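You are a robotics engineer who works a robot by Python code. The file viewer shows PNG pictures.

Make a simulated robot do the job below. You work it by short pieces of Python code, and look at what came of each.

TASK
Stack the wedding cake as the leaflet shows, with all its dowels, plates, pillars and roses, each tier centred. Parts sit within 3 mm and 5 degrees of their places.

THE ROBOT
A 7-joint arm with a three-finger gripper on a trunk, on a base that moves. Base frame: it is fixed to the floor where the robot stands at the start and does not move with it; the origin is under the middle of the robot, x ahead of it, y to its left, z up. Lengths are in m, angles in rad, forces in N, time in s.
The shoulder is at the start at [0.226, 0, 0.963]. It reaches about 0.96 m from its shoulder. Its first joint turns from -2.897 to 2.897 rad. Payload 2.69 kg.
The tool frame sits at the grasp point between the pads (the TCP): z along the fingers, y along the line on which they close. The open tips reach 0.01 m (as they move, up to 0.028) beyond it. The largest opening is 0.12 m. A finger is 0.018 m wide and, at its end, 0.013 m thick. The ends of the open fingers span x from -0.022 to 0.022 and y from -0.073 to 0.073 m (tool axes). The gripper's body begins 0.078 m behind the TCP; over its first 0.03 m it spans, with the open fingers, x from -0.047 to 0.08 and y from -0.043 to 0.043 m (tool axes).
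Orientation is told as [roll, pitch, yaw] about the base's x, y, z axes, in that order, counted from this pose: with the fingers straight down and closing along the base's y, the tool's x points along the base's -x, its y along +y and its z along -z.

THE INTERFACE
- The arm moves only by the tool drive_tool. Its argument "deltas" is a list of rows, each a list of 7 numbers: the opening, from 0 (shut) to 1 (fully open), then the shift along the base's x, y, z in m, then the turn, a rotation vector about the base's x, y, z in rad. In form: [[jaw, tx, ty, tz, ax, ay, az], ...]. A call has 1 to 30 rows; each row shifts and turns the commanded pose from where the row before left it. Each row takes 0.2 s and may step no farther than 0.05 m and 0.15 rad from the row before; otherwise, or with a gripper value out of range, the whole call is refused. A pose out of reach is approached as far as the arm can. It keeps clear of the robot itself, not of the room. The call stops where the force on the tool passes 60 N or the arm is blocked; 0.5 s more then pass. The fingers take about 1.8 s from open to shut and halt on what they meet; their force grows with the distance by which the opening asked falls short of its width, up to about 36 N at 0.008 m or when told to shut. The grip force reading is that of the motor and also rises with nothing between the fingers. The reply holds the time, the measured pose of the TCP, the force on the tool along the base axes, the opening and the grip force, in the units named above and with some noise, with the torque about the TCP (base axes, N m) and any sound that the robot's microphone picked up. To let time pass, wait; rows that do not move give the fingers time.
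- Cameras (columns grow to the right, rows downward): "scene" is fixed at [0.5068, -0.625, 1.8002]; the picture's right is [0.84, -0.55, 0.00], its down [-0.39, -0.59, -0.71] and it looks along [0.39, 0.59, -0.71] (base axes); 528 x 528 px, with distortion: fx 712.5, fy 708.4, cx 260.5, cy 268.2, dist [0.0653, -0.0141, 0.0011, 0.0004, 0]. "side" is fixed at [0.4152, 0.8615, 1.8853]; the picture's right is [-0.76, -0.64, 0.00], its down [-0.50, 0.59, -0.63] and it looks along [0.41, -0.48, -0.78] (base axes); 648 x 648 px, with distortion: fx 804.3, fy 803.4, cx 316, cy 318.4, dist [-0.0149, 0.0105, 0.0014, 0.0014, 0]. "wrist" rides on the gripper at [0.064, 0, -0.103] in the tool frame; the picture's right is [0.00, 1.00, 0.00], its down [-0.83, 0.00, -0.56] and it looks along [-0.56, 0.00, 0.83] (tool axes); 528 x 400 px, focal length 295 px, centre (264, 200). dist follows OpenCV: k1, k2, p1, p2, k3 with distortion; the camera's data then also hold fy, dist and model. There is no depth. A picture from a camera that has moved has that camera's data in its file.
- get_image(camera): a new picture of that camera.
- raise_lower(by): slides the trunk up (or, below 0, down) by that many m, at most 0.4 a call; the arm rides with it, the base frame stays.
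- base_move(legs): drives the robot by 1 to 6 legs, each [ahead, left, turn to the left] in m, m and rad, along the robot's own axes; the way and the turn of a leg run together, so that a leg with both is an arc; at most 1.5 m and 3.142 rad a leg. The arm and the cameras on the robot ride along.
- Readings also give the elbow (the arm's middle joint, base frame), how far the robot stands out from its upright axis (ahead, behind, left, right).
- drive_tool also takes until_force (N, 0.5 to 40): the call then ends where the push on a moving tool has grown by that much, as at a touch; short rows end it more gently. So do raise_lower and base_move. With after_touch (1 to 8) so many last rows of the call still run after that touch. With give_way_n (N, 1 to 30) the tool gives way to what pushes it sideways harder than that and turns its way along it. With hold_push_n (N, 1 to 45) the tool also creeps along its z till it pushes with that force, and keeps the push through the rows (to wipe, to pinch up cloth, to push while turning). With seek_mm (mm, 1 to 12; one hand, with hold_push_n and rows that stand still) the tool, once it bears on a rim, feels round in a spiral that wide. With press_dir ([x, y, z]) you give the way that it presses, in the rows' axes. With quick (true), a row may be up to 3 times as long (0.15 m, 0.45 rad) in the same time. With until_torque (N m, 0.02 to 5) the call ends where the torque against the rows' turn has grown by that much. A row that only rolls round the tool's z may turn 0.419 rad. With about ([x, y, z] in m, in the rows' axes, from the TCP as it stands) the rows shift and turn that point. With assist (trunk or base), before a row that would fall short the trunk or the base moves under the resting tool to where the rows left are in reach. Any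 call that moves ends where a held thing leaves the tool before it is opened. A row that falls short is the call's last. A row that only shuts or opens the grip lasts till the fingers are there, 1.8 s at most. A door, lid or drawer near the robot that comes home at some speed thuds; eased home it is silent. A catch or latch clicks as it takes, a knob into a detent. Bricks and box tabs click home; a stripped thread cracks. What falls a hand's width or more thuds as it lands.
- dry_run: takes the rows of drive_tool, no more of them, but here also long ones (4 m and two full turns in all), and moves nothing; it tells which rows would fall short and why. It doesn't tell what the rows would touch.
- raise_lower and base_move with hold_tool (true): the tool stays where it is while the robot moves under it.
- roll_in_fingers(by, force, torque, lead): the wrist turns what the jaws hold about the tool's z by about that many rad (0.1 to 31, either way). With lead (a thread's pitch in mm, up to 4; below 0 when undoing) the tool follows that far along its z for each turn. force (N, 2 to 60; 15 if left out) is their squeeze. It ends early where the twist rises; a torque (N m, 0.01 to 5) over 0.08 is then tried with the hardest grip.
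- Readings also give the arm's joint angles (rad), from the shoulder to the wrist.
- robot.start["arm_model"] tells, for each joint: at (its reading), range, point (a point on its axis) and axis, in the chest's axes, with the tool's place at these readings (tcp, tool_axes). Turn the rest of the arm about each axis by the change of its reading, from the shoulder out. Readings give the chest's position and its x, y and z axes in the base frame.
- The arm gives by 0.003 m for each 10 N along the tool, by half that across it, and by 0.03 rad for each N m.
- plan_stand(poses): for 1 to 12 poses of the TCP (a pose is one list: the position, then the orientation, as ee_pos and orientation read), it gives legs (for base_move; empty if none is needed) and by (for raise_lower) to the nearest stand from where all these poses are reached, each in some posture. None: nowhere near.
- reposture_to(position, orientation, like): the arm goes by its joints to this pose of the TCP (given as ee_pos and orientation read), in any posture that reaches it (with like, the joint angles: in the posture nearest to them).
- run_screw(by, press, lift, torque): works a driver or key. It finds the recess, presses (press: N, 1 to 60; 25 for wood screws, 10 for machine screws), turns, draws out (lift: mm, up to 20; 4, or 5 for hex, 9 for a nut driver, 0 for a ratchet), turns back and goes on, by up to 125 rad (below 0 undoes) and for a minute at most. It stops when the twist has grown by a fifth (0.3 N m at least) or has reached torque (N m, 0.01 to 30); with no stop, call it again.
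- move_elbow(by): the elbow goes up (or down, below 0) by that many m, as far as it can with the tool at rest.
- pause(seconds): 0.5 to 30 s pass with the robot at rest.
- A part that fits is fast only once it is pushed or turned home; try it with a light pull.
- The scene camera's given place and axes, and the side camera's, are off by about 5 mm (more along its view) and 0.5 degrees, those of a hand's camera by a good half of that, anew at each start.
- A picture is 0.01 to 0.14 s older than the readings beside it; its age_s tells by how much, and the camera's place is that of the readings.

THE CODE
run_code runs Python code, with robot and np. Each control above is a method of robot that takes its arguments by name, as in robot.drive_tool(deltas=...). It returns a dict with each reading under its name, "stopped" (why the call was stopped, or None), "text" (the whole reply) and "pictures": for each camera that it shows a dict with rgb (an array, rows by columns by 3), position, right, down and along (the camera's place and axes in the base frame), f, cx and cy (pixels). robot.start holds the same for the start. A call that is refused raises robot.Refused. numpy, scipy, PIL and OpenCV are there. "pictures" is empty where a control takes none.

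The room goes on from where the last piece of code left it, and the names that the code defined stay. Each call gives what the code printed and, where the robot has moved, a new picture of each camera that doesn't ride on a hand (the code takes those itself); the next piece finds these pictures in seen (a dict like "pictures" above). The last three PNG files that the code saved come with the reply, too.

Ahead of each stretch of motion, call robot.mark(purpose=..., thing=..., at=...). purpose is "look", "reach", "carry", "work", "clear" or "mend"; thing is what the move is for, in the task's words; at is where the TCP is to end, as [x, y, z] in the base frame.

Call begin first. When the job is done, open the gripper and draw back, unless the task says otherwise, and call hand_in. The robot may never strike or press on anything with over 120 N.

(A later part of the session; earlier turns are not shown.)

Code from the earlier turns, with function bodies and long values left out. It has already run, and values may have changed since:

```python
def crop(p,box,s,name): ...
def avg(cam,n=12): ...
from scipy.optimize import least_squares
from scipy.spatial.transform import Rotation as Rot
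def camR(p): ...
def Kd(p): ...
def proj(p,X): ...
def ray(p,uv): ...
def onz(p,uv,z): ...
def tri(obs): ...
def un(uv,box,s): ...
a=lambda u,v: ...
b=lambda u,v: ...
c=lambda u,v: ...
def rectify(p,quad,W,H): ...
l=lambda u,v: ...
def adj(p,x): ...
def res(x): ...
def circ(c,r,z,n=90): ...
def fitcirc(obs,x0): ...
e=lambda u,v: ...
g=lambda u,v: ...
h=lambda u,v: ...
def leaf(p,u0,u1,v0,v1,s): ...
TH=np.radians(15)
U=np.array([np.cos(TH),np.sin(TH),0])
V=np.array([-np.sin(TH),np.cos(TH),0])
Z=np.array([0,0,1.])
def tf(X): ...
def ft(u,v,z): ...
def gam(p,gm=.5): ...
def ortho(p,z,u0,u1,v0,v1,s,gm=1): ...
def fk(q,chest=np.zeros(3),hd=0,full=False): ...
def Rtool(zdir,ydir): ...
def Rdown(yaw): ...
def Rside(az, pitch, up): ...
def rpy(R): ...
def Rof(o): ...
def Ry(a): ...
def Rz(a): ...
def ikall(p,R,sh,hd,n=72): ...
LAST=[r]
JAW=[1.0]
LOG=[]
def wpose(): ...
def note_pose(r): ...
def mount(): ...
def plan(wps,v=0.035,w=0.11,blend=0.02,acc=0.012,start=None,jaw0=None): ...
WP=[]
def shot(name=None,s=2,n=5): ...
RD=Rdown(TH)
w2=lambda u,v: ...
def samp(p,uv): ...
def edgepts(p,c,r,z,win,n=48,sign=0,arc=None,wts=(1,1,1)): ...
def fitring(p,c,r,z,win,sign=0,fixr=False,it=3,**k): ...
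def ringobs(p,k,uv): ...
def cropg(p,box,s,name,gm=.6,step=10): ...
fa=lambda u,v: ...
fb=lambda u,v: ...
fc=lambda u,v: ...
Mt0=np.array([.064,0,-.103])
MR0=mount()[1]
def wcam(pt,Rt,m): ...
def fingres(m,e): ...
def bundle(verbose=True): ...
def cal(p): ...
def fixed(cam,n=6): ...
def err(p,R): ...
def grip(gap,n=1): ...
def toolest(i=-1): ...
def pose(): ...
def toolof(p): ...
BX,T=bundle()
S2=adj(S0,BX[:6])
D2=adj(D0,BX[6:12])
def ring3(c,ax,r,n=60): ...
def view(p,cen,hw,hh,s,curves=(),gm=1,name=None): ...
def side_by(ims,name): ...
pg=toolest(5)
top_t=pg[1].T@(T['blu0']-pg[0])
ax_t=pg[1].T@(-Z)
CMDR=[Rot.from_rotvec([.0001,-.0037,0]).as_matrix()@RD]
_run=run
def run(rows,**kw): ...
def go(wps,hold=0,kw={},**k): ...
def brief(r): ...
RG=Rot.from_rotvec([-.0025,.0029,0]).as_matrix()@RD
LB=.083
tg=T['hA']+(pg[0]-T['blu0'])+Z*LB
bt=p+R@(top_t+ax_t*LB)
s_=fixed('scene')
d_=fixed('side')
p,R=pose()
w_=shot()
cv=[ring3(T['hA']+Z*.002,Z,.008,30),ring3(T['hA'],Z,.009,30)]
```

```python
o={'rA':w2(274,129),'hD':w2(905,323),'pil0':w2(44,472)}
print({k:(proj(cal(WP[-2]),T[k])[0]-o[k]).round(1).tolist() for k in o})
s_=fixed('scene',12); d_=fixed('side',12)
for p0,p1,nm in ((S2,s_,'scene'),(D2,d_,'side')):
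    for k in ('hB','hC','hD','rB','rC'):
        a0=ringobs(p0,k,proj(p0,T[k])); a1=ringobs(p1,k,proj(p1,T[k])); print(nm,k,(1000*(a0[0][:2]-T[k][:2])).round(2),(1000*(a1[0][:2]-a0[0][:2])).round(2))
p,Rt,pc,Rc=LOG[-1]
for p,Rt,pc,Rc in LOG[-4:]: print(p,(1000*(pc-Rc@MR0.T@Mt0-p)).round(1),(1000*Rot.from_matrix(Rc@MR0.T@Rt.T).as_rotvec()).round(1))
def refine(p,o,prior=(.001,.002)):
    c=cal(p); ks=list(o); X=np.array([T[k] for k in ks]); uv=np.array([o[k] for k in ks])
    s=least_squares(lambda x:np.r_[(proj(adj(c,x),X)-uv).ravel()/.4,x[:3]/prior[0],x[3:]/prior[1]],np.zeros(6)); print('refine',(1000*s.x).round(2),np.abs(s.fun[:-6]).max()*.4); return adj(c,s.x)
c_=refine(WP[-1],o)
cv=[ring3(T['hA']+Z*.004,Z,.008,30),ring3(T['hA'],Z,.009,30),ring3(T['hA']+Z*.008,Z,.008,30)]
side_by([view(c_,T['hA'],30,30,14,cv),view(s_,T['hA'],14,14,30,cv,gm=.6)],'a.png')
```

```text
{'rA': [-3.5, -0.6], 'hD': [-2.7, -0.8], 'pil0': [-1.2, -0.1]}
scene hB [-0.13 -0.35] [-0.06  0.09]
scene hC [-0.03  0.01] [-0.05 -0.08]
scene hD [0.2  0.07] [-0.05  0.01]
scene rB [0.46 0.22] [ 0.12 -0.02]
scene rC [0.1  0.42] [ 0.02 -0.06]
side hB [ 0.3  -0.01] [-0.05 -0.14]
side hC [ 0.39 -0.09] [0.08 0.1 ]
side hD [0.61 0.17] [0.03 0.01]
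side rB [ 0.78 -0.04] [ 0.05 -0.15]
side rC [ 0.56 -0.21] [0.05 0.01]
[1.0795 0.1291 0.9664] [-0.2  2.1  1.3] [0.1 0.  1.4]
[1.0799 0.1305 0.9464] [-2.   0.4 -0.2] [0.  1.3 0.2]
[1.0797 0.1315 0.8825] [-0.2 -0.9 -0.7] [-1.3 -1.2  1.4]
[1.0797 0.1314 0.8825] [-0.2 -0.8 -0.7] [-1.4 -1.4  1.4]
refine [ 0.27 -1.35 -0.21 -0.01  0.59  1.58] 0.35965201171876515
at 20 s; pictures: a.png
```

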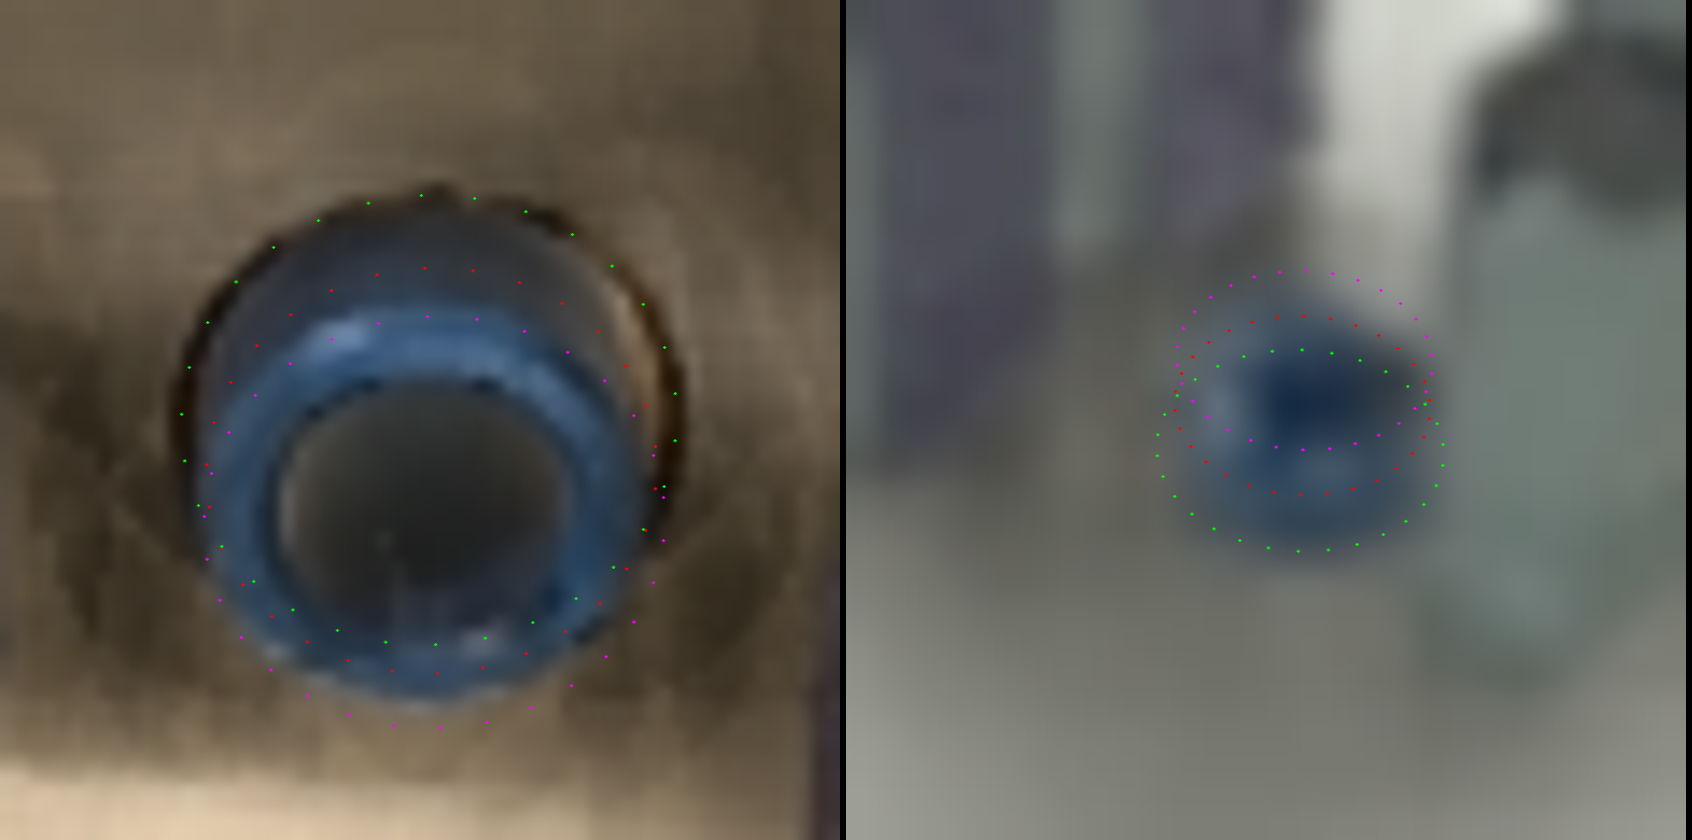

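```python
CMDP=[np.array([1.0800,0.1301,0.8823])]; HIST=[]
def camtool(i=-1):
    p,Rt,pc,Rc=LOG[i]; return pc-Rc@MR0.T@Mt0
def run(rows,**kw):
    rows=np.array(rows,float); r=_run(rows,**kw)
    for x in rows: CMDR[0]=Rot.from_rotvec(x[4:]).as_matrix()@CMDR[0]
    CMDP[0]=CMDP[0]+rows[:,1:4].sum(0)
    m=.6*LOG[-1][0]+.4*camtool()
    if r['stopped'] or kw.get('hold_push_n') or kw.get('give_way_n'): CMDR[0]=toolest()[1]; CMDP[0]=m
    else: print('      ee-cmd',uvz(LOG[-1][0]-CMDP[0]),'cam-cmd',uvz(camtool()-CMDP[0]))
    return r
def uvz(d): return (1000*np.array([d@U,d@V,d[2]])).round(2)
def pose(): return (.4*CMDP[0]+.36*LOG[-1][0]+.24*camtool()),toolest()[1]
def go(wps,hold=0,kw={},**k):
    rows=plan(wps,start=(CMDP[0],CMDR[0]),**k)
    if hold: rows=np.vstack([rows]+[np.r_[rows[-1,0],np.zeros(6)]]*hold)
    return run(rows,**kw)
def atz(p,z): return np.r_[p[:2],z]
RG=Rot.from_rotvec([0,-.006,0]).as_matrix()@RG
OFF=-.001*U-.0006*V
def pick_peg(k,thing,zg,zt,gopen,gclose,off=None):
    off=OFF if off is None else off
    g=atz(T[k]+off,zg); robot.mark(purpose='reach',thing=thing,at=g.tolist())
    p=CMDP[0]
    go([(atz(p,max(zt,p[2]+.02)),RG,None),(atz(g,zt),RG,gopen),(g,RG,gopen)],v=.035,blend=.016,hold=1)
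    a=shot(); grip(gclose); b=shot(); return a,b
def carry_peg(tgt,thing,zt,zend,off=None,zfinal=None):
    off=OFF if off is None else off
    g=atz(tgt+off,zend); robot.mark(purpose='carry',thing=thing,at=atz(g,zfinal or zend).tolist())
    p=CMDP[0]
    go([(atz(p,zt),RG,None),(atz(g,zt),RG,None),(g,RG,None)],v=.035,blend=.014,hold=1)
    return shot()
def show_hover(w_,foot,hole,rp,rh,name='a.png'):
    cv=[ring3(foot,Z,rp,30),ring3(hole,Z,rh,30)]
    side_by([view(cal(w_),hole,25,30,12,cv),view(fixed('scene'),hole,14,18,20,cv),view(fixed('side'),hole,14,18,20,cv)],name)
a_,b_=pick_peg('blu1','blue dowel',.8583,.915,.030,.009)
side_by([view(cal(x),T['blu1'],40,50,8,[ring3(T['blu1'],Z,.008,30)]) for x in (a_,b_)],'b.png')
if abs(LAST[0]['finger_gap']-.0147)<.001:
    w_=carry_peg(T['hD'],'blue dowel',.972,.9475,zfinal=.882)
    show_hover(w_,T['hD']+Z*.003,T['hD'],.008,.009)
```

```text
t 23.2 pos [1.1238, -0.0728, 0.8576] ori [-0.008, 0.0, 0.263] F [0.3, -0.2, -0.2] T [0.0, -0.03, -0.03] gap 0.03 gf 0.1 
      ee-cmd [-0.82  1.08 -0.7 ] cam-cmd [-0.71  0.56 -0.07]
t 24.3 pos [1.1238, -0.0727, 0.8575] ori [-0.008, -0.002, 0.263] F [-0.4, 0.2, 0.2] T [-0.01, 0.03, 0.03] gap 0.0146 gf 20.5 
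   > mean force: [-0.09, 0.1, -0.13]
      ee-cmd [-0.79  1.18 -0.8 ] cam-cmd [-0.76  0.68 -0.16]
t 27.8 pos [1.0543, 0.2183, 0.9476] ori [-0.008, 0.0, 0.263] F [-0.8, -0.2, 0.0] T [0.0, 0.0, -0.01] gap 0.0146 gf 20.4 
      ee-cmd [-1.    1.66  0.1 ] cam-cmd [-1.48  1.52 -0.22]
at 28 s; pictures: scene, side, b.png, a.png
```

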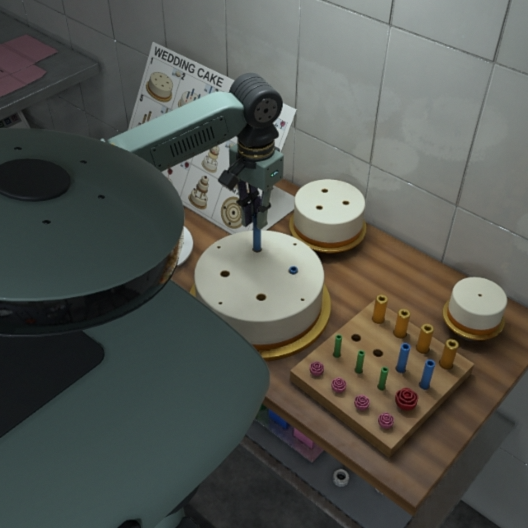

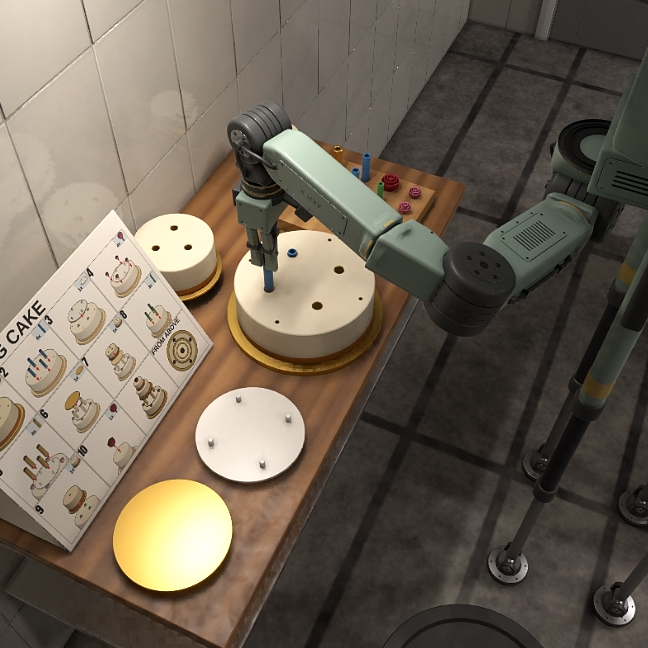

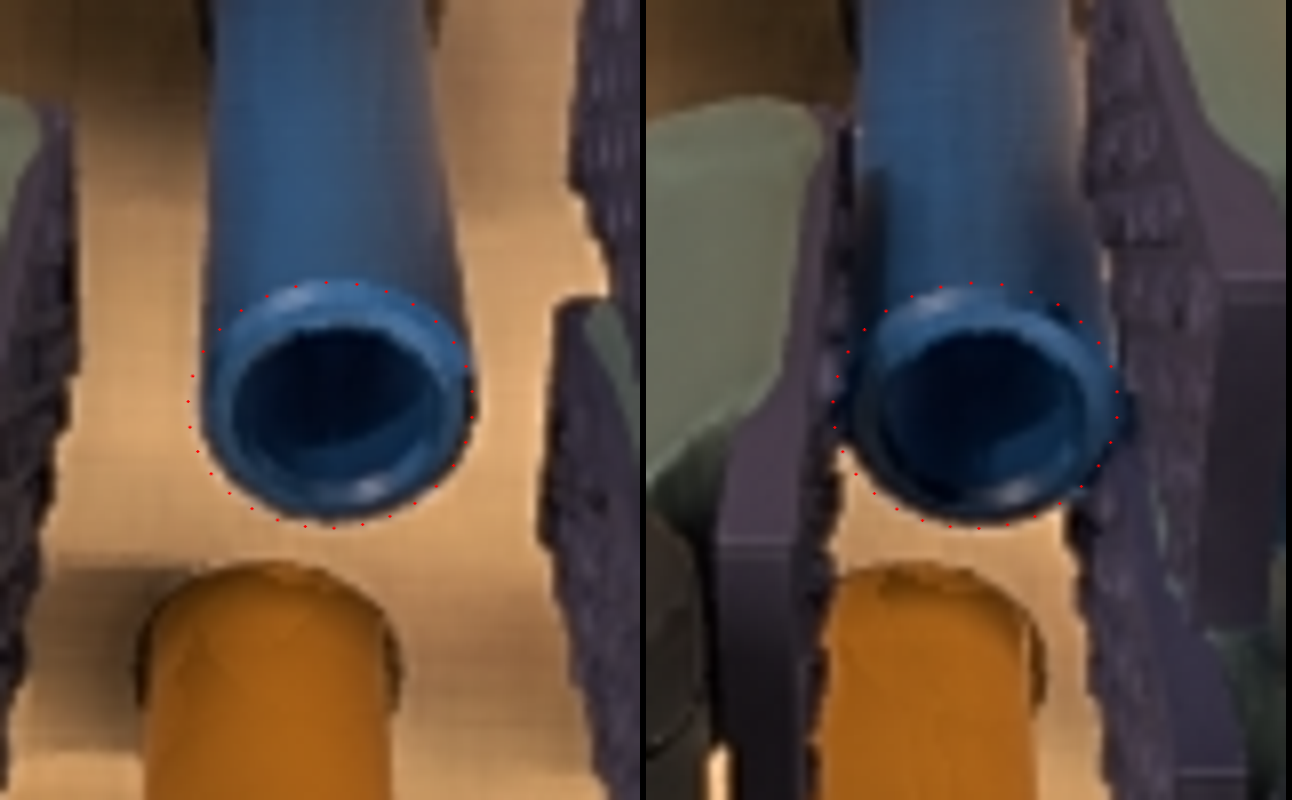

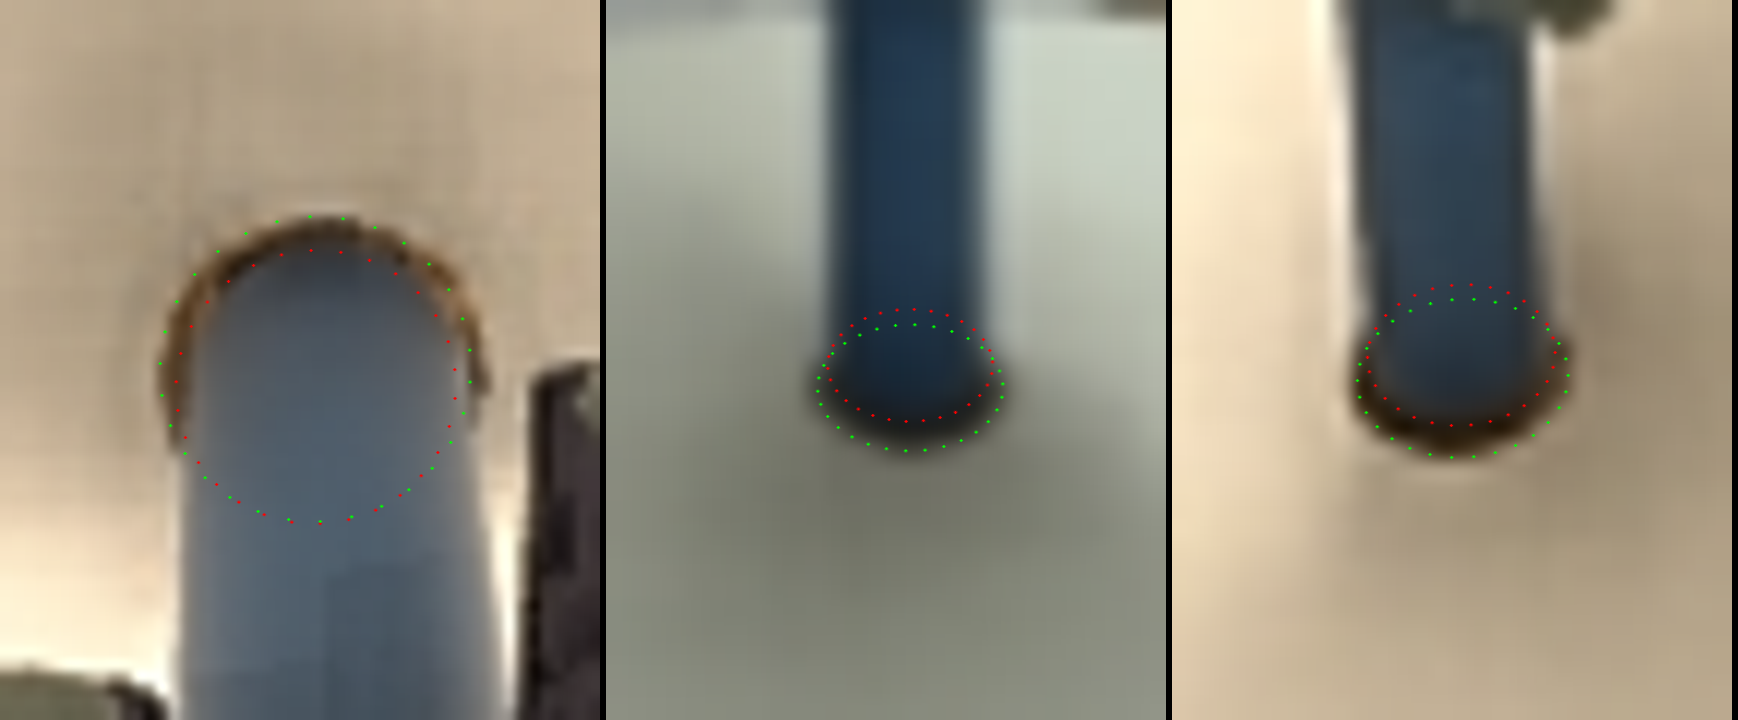

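```python
def insert(zend,f=6,d=np.zeros(3),v=.005):
    p=CMDP[0]; wp=[(atz(p+d,zend),None,None)]
    if np.linalg.norm(d)>0: wp=[(p+d-Z*.0008,None,None)]+wp
    return go(wp,v=v,acc=.005,blend=0,kw=dict(until_force=f))
def release(thing,gap,zt):
    robot.mark(purpose='clear',thing=thing,at=atz(CMDP[0],zt).tolist()); return grip(gap)
r=insert(.882)
if not r['stopped']:
    release('blue dowel',.030,.915); w_=shot()
    ims=[view(cal(w_),T['hD'],40,50,6,[ring3(T['hD']+Z*.005,Z,.008,30)])]
    RG=Rot.from_rotvec([.004,0,0]).as_matrix()@RG
    a_,b_=pick_peg('blu2','blue dowel',.8583,.915,.030,.009)
    side_by(ims+[view(cal(x),T['blu2'],40,50,6,[ring3(T['blu2'],Z,.008,30)]) for x in (a_,b_)],'b.png')
    if abs(LAST[0]['finger_gap']-.0147)<.001:
        w_=carry_peg(T['hC'],'blue dowel',.975,.9475,zfinal=.882)
        show_hover(w_,T['hC']+Z*.003,T['hC'],.008,.009)
```

```text
t 31.0 pos [1.0548, 0.2179, 0.8812] ori [-0.01, -0.002, 0.263] F [1.1, -0.5, 0.5] T [0.01, 0.01, 0.02] gap 0.0146 gf 20.1 
      ee-cmd [-0.62  1.14 -0.8 ] cam-cmd [-0.13  1.49 -0.89]
t 31.7 pos [1.0547, 0.2179, 0.8811] ori [-0.01, -0.002, 0.263] F [0.1, 0.0, -0.9] T [-0.02, 0.01, 0.01] gap 0.03 gf 0.1 
   > mean force: [0.14, 0.03, -0.04]
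      ee-cmd [-0.72  1.17 -0.9 ] cam-cmd [-0.19  1.61 -0.99]
t 35.4 pos [1.134, -0.1223, 0.858] ori [-0.003, -0.008, 0.261] F [0.4, 0.2, 0.6] T [0.02, 0.01, 0.03] gap 0.03 gf 0.0 
      ee-cmd [-1.13  0.7  -0.3 ] cam-cmd [-1.99  2.04 -0.73]
t 36.6 pos [1.134, -0.1222, 0.858] ori [-0.003, -0.008, 0.261] F [0.9, -0.6, -0.1] T [0.0, -0.04, 0.01] gap 0.0158 gf 20.9 
   > mean force: [0.15, 0.17, 0.01]
      ee-cmd [-1.11  0.79 -0.3 ] cam-cmd [-1.86  2.1  -0.72]
at 37 s; pictures: scene, side, b.png
```

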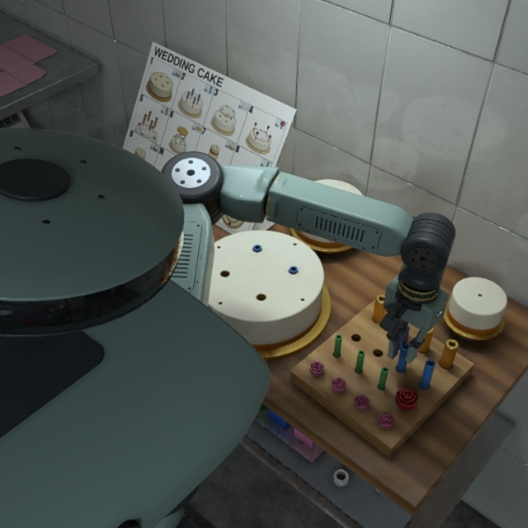

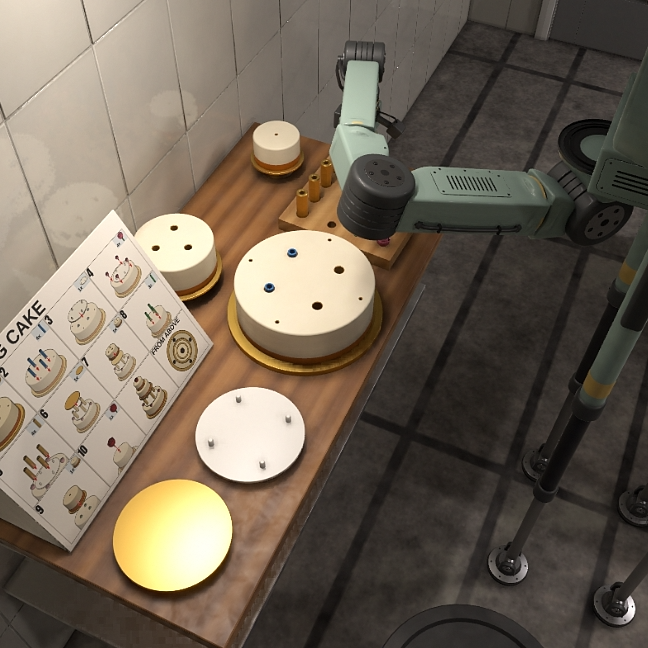

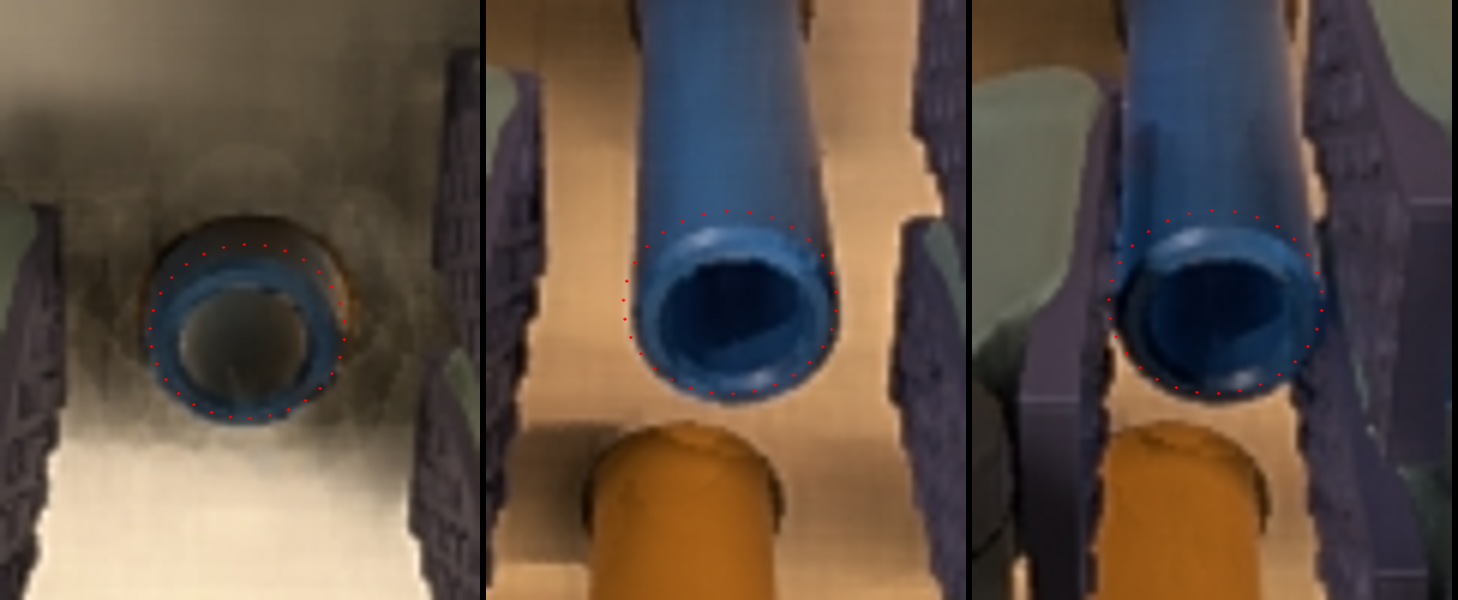

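```python
TC=wcam(np.zeros(3),np.eye(3),BX[12:18])
def tcam(p):
    q=dict(p); q.update(TC); return q
print([(i,p['gap']) for i,p in enumerate(WP)])
ims=[]
for i in (4,10,14):
    ims.append(view(tcam(WP[i]),(276,160),35,50,8,[ring3(np.array([0,.0005,.0103]),Z,.008,30),ring3(np.array([0,.0005,.074]),Z,.008,30)],gm=.6))
side_by(ims,'a.png')
```

```text
[(0, 0.12), (1, 0.0756), (2, 0.0345), (3, 0.03), (4, 0.0147), (5, 0.0147), (6, 0.0147), (7, 0.0147), (8, 0.03), (9, 0.03), (10, 0.0146), (11, 0.0146), (12, 0.03), (13, 0.03), (14, 0.0158)]
at 37 s; pictures: a.png
```

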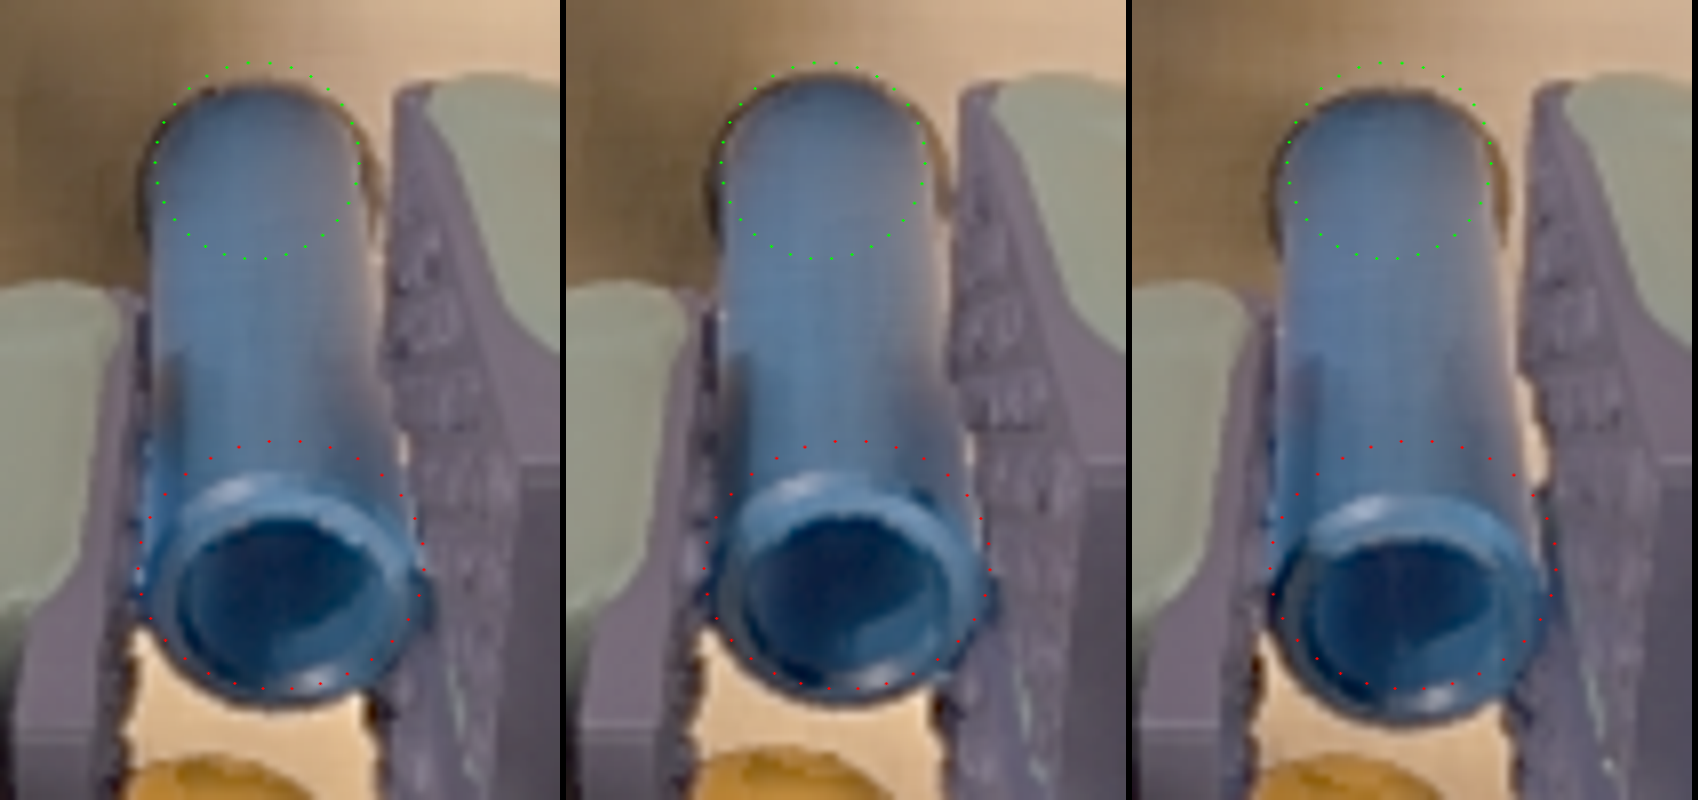

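```python
w_=carry_peg(T['hC'],'blue dowel',.975,.9485,zfinal=.882)
show_hover(w_,T['hC']+Z*.004,T['hC'],.008,.009)
```

```text
t 40.6 pos [0.9674, 0.1962, 0.947] ori [0.001, -0.002, 0.262] F [0.0, 0.1, 0.4] T [-0.01, -0.01, -0.01] gap 0.0158 gf 20.9 
      ee-cmd [-0.27  2.79 -1.5 ] cam-cmd [-0.35  2.46 -2.57]
at 41 s; pictures: scene, side, a.png
```

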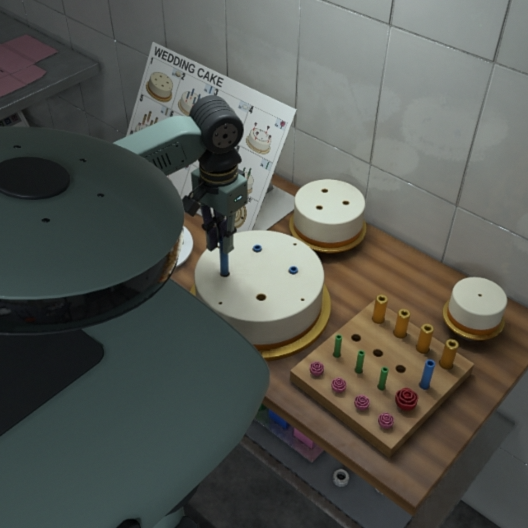

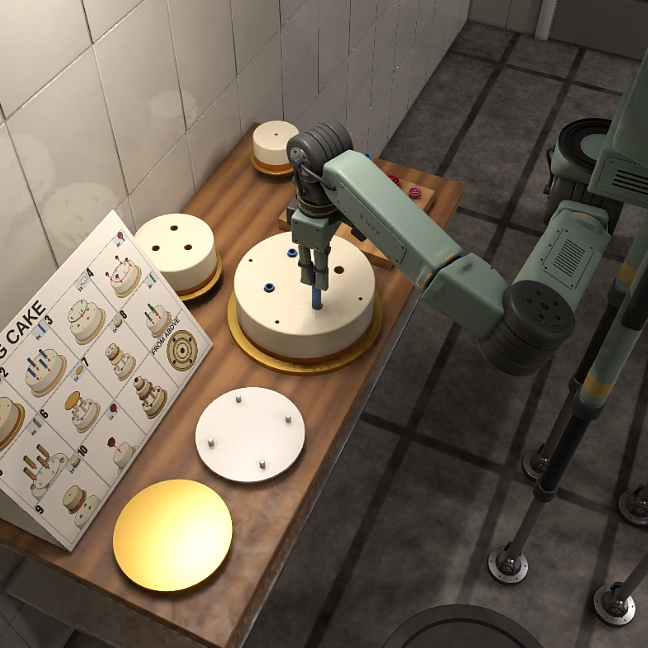

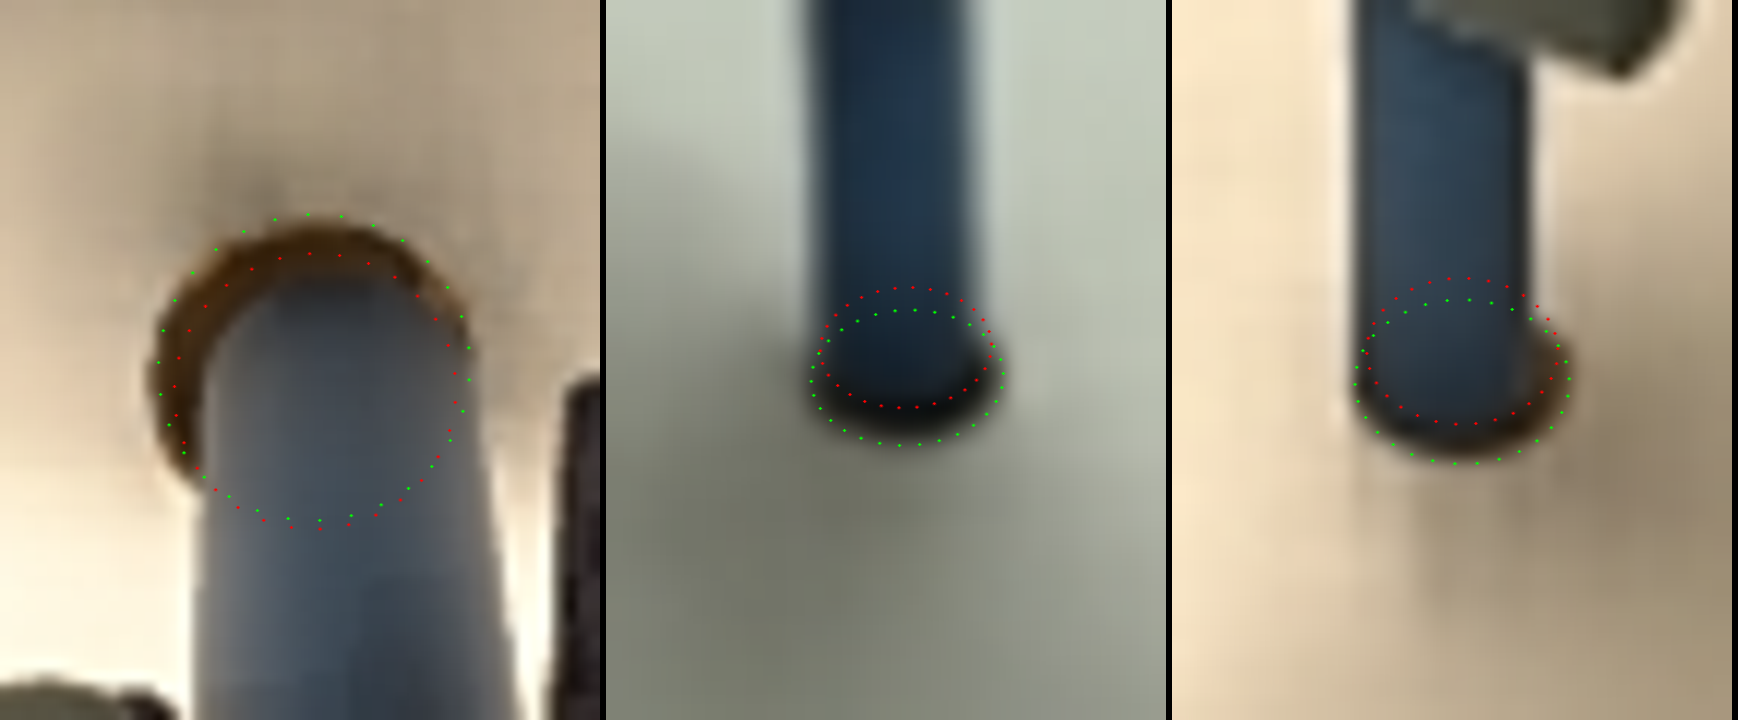

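```python
CMDP[0]=.6*LOG[-1][0]+.4*camtool()
def run(rows,**kw):
    rows=np.array(rows,float); r=_run(rows,**kw)
    for x in rows: CMDR[0]=Rot.from_rotvec(x[4:]).as_matrix()@CMDR[0]
    CMDP[0]=CMDP[0]+rows[:,1:4].sum(0)
    m=.6*LOG[-1][0]+.4*camtool()
    if r['stopped'] or kw.get('hold_push_n') or kw.get('give_way_n'): CMDR[0]=toolest()[1]; CMDP[0]=m
    else:
        print('      ee-cmd',uvz(LOG[-1][0]-CMDP[0]),'cam-cmd',uvz(camtool()-CMDP[0]))
        if np.abs(rows[:,1:]).sum()>0: CMDP[0]=.35*CMDP[0]+.65*m
    return r
def pose(): return .5*CMDP[0]+.3*LOG[-1][0]+.2*camtool(),toolest()[1]
r=insert(.882,d=-.0011*U-.0015*V)
if not r['stopped']:
    release('blue dowel',.030,.915); w_=shot()
    ims=[view(cal(w_),T['hC'],40,50,6,[ring3(T['hC']+Z*.005,Z,.008,30)])]
    OFF=0*U-.0006*V; RG=Rot.from_rotvec([.001,.003,0]).as_matrix()@RG
    a_,b_=pick_peg('blu3','blue dowel',.8583,.915,.030,.009)
    side_by(ims+[view(tcam(x),(276,160),35,50,6,[ring3(np.array([0,.0005,.0103]),Z,.008,30)],gm=.6) for x in (a_,b_)],'b.png')
    if abs(LAST[0]['finger_gap']-.015)<.0015:
        w_=carry_peg(T['hB'],'blue dowel',.975,.9485,zfinal=.882)
        show_hover(w_,T['hB']+Z*.004,T['hB'],.008,.009)
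```

```text
t 43.9 pos [0.9683, 0.1919, 0.8827] ori [0.001, -0.002, 0.262] F [-0.6, 0.2, 0.0] T [-0.04, 0.0, 0.0] gap 0.0158 gf 20.7 
      ee-cmd [ 0.89 -2.76  0.7 ] cam-cmd [-0.35 -1.14  1.96]
t 44.7 pos [0.9683, 0.192, 0.8825] ori [0.001, -0.004, 0.262] F [-0.3, 0.5, -0.7] T [-0.05, 0.0, 0.03] gap 0.0296 gf 0.0 
   > mean force: [-0.07, 0.11, -0.08]
      ee-cmd [ 0.66 -1.29 -0.28] cam-cmd [-0.58  0.23  1.09]
t 48.5 pos [1.1458, -0.1721, 0.8591] ori [0.001, -0.002, 0.262] F [0.4, -0.6, 0.2] T [0.03, -0.01, 0.03] gap 0.0296 gf 0.1 
      ee-cmd [-1.1  -0.74  0.8 ] cam-cmd [-1.45 -0.8  -0.95]
t 50.0 pos [1.1458, -0.1721, 0.859] ori [0.001, -0.002, 0.262] F [-0.5, 0.2, 0.3] T [-0.01, -0.04, -0.01] gap 0.015 gf 20.6 
   > mean force: [-0.09, -0.09, -0.11]
      ee-cmd [-0.29 -0.24  0.63] cam-cmd [-0.72 -0.19 -1.12]
t 53.6 pos [0.9923, 0.1074, 0.9487] ori [0.001, -0.002, 0.262] F [-0.3, -0.3, 0.4] T [0.02, 0.01, 0.01] gap 0.015 gf 20.6 
      ee-cmd [-0.43  0.91  0.2 ] cam-cmd [-0.29  0.29  0.28]
at 54 s; pictures: scene, side, b.png, a.png
```

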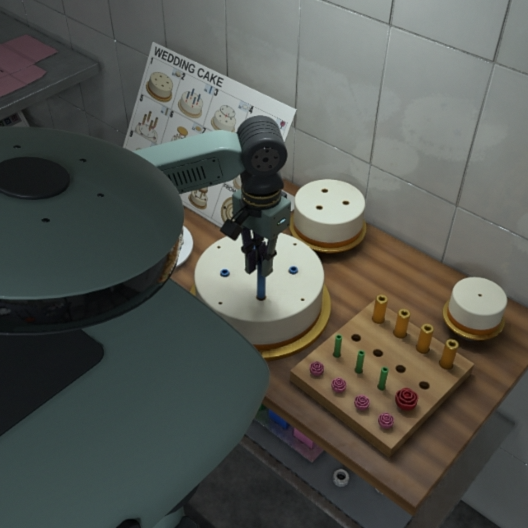

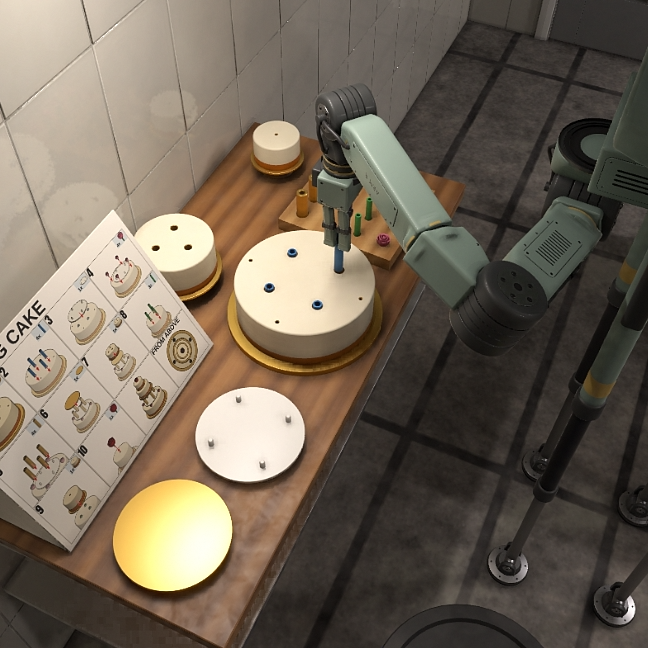

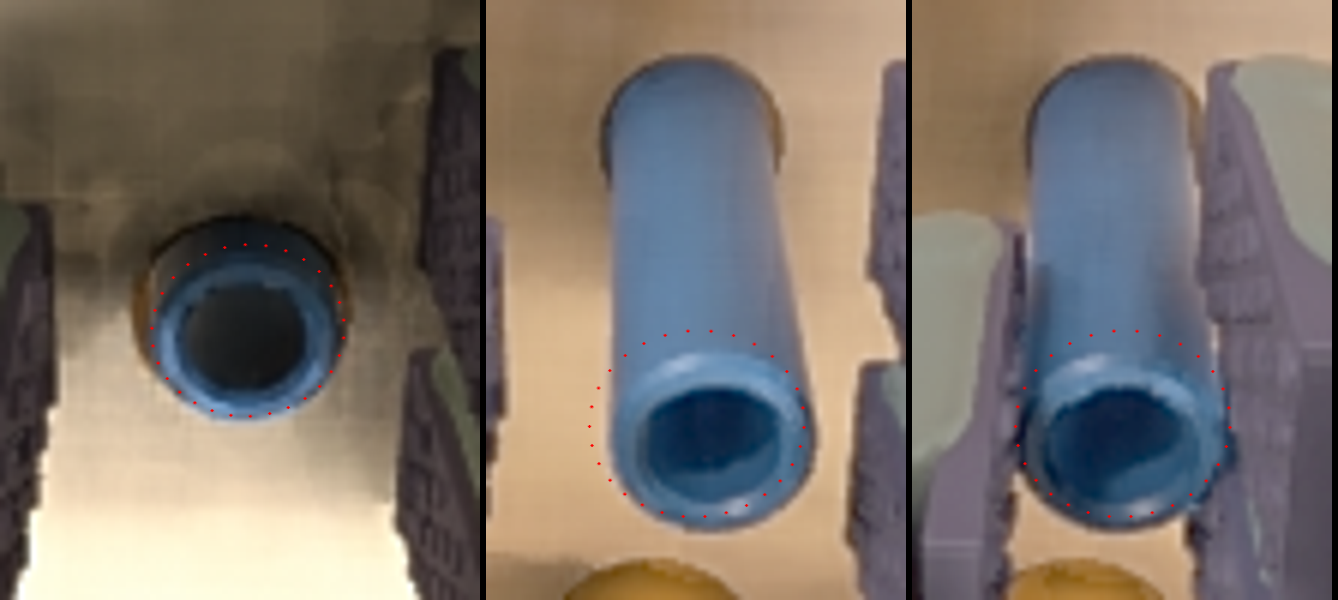

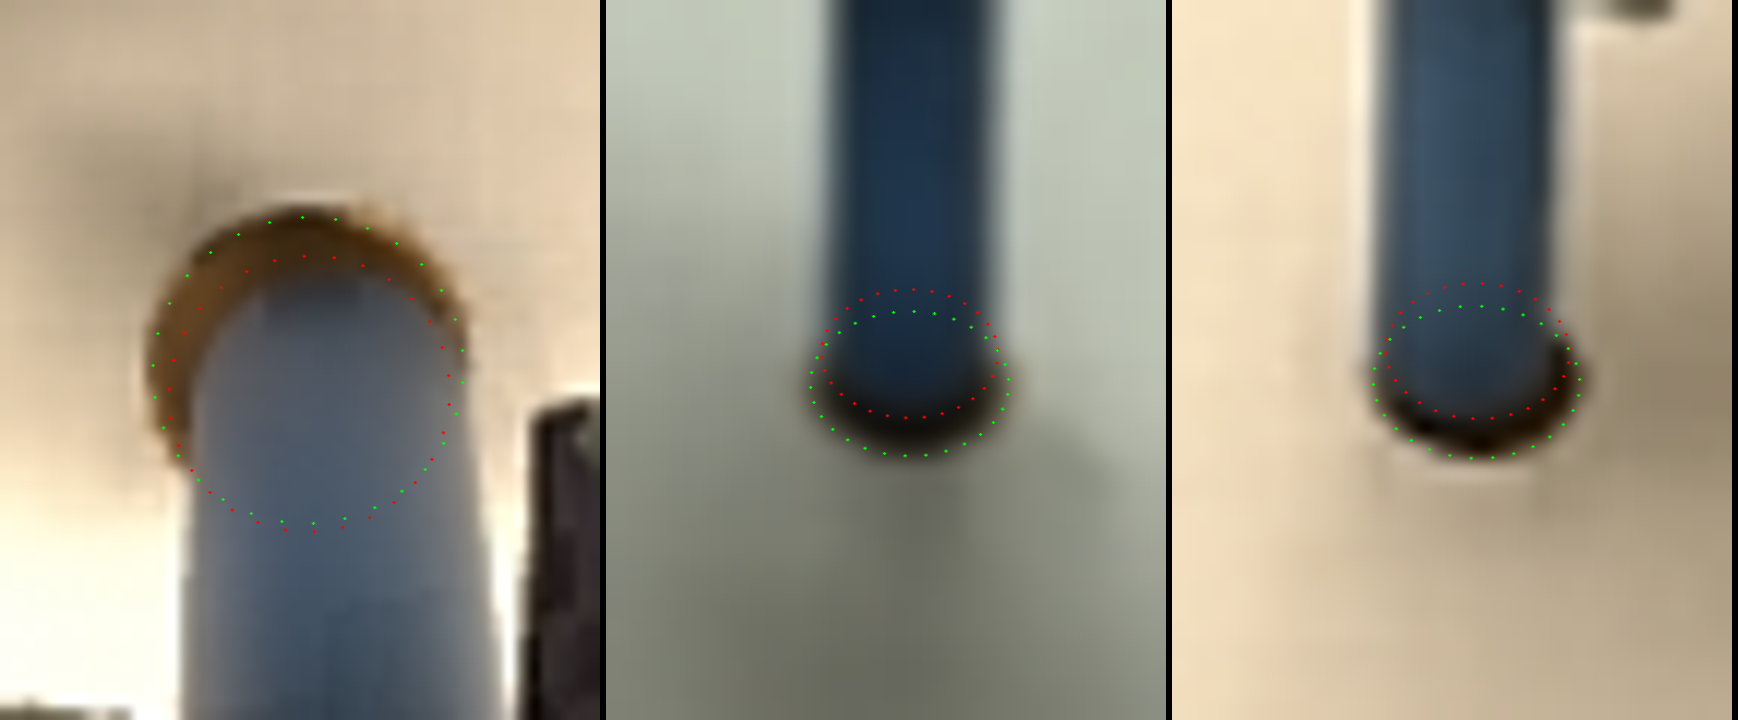

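```python
r=insert(.882,d=-.0010*U-.0008*V)
if not r['stopped']:
    release('blue dowel',.030,.915); w_=shot()
    view(cal(w_),T['hB'],40,50,6,[ring3(T['hB']+Z*.005,Z,.008,30)],name='b.png')
print(LAST[0]['joint angles'],LAST[0]['elbow'])
def rows_to(wps,**k): return plan(wps,start=(CMDP[0],CMDR[0]),**k)
def dry(wps,start=None):
    p,R=(CMDP[0],CMDR[0]) if start is None else start; rows=[]
    for q,Rn in wps:
        rows.append(np.r_[JAW[0],q-p,Rot.from_matrix(Rn@R.T).as_rotvec()].tolist()); p,R=q,Rn
    print(robot.dry_run(deltas=rows)['text'])
gw=(T['pB']+T['pC'])/2
dry([(atz(CMDP[0],.92),RG),(atz(gw,.92),RG),(atz(gw,.795),RG)])
sh=np.array(LAST[0]['chest position'])+np.array(LAST[0]['chest axes'])[0]*.1; HD=.2547; print(sh)
for nm,p,R in [('front',atz(gw,.795),RD),('fronthi',atz(gw,.92),RD),('right',atz((T['pA']+T['pB'])/2,.795),Rdown(TH+np.pi/2))]:
    print(nm)
    for s in ikall(p,R,sh,HD,36):
        if s[1][1]>0 and s[1][5]>0 and s[1][2]>0: print('  ',round(s[0],2),s[1].round(2),tf(s[2])[0].round(2))
cropg(WP[1],(130,110,430,280),5,'a.png')
```

```text
t 57.0 pos [0.9926, 0.1071, 0.8817] ori [0.001, -0.002, 0.262] F [0.5, -0.1, -0.4] T [0.0, 0.0, 0.02] gap 0.015 gf 20.4 
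      ee-cmd [ 1.03  0.91 -0.3 ] cam-cmd [ 0.14  0.47 -0.74]
t 57.8 pos [0.9925, 0.1071, 0.8817] ori [0.001, -0.002, 0.262] F [-0.2, -0.1, 0.8] T [0.01, -0.01, 0.03] gap 0.0299 gf 0.0 
   > mean force: [0.06, -0.1, 0.1]
      ee-cmd [0.49 0.46 0.01] cam-cmd [-0.37  0.   -0.42]
b.png box (234, 111, 314, 211) s 6
[-1.536, 1.681, 1.356, 2.192, 1.358, 1.676, 2.456] [0.6532, 0.2211, 1.0712]
would fall short: row 2, 3 (row 2: joint 6, 7 at its end (1 is at the shoulder); short by 0.122 m and 0.0 rad; another posture of the arm reaches the last pose; with assist the robot looks for a place from which the rows are in reach)
[ 0.6957 -0.1332  1.0244]
front
   0.03 [-1.55  2.14  2.27  1.53  0.85  1.02 -2.71] [-0.36  0.11  1.2 ]
   0.12 [-1.63  2.04  2.11  1.53  1.02  1.12 -2.79] [-0.38  0.13  1.17]
   0.15 [-1.69  1.93  1.96  1.53  1.17  1.23 -2.85] [-0.4   0.14  1.14]
   0.11 [-1.73  1.82  1.82  1.53  1.31  1.34 -2.89] [-0.41  0.15  1.1 ]
   0.09 [-1.75  1.7   1.69  1.53  1.44  1.46 -2.91] [-0.42  0.16  1.07]
   0.08 [-1.76  1.58  1.56  1.53  1.56  1.58 -2.92] [-0.42  0.16  1.03]
   0.09 [-1.75  1.46  1.44  1.53  1.69  1.7  -2.92] [-0.42  0.16  0.99]
   0.11 [-1.72  1.34  1.31  1.53  1.82  1.82 -2.89] [-0.41  0.15  0.95]
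   0.07 [-1.68  1.23  1.17  1.53  1.96  1.93 -2.85] [-0.4   0.14  0.92]
fronthi
   0.08 [-1.72  2.09  1.82  1.46  1.02  1.41 -2.78] [-0.4   0.12  1.19]
   0.17 [-1.74  1.97  1.68  1.46  1.16  1.52 -2.84] [-0.41  0.13  1.16]
   0.13 [-1.75  1.85  1.55  1.46  1.29  1.63 -2.88] [-0.42  0.14  1.13]
   0.1 [-1.74  1.74  1.42  1.46  1.42  1.74 -2.9 ] [-0.42  0.15  1.09]
   0.09 [-1.71  1.63  1.29  1.46  1.55  1.85 -2.91] [-0.41  0.16  1.05]
   0.04 [-1.67  1.52  1.16  1.46  1.68  1.97 -2.91] [-0.4   0.16  1.02]
right
   0.01 [-1.45  2.15  2.26  1.57  0.86  1.01  1.88] [-0.33  0.11  1.2 ]
   0.11 [-1.54  2.05  2.1   1.57  1.03  1.11  1.79] [-0.35  0.12  1.17]
   0.22 [-1.6   1.94  1.95  1.57  1.18  1.22  1.73] [-0.37  0.14  1.14]
   0.34 [-1.64  1.82  1.82  1.57  1.31  1.33  1.69] [-0.38  0.15  1.11]
   0.46 [-1.66  1.7   1.69  1.57  1.44  1.46  1.67] [-0.39  0.16  1.07]
   0.43 [-1.66  1.58  1.56  1.57  1.56  1.58  1.66] [-0.39  0.16  1.03]
   0.31 [-1.66  1.46  1.44  1.57  1.69  1.7   1.66] [-0.39  0.16  0.99]
   0.18 [-1.63  1.33  1.31  1.57  1.82  1.82  1.69] [-0.38  0.15  0.95]
   0.07 [-1.59  1.22  1.18  1.57  1.95  1.94  1.73] [-0.37  0.14  0.91]
at 58 s; pictures: scene, side, b.png, a.png
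```

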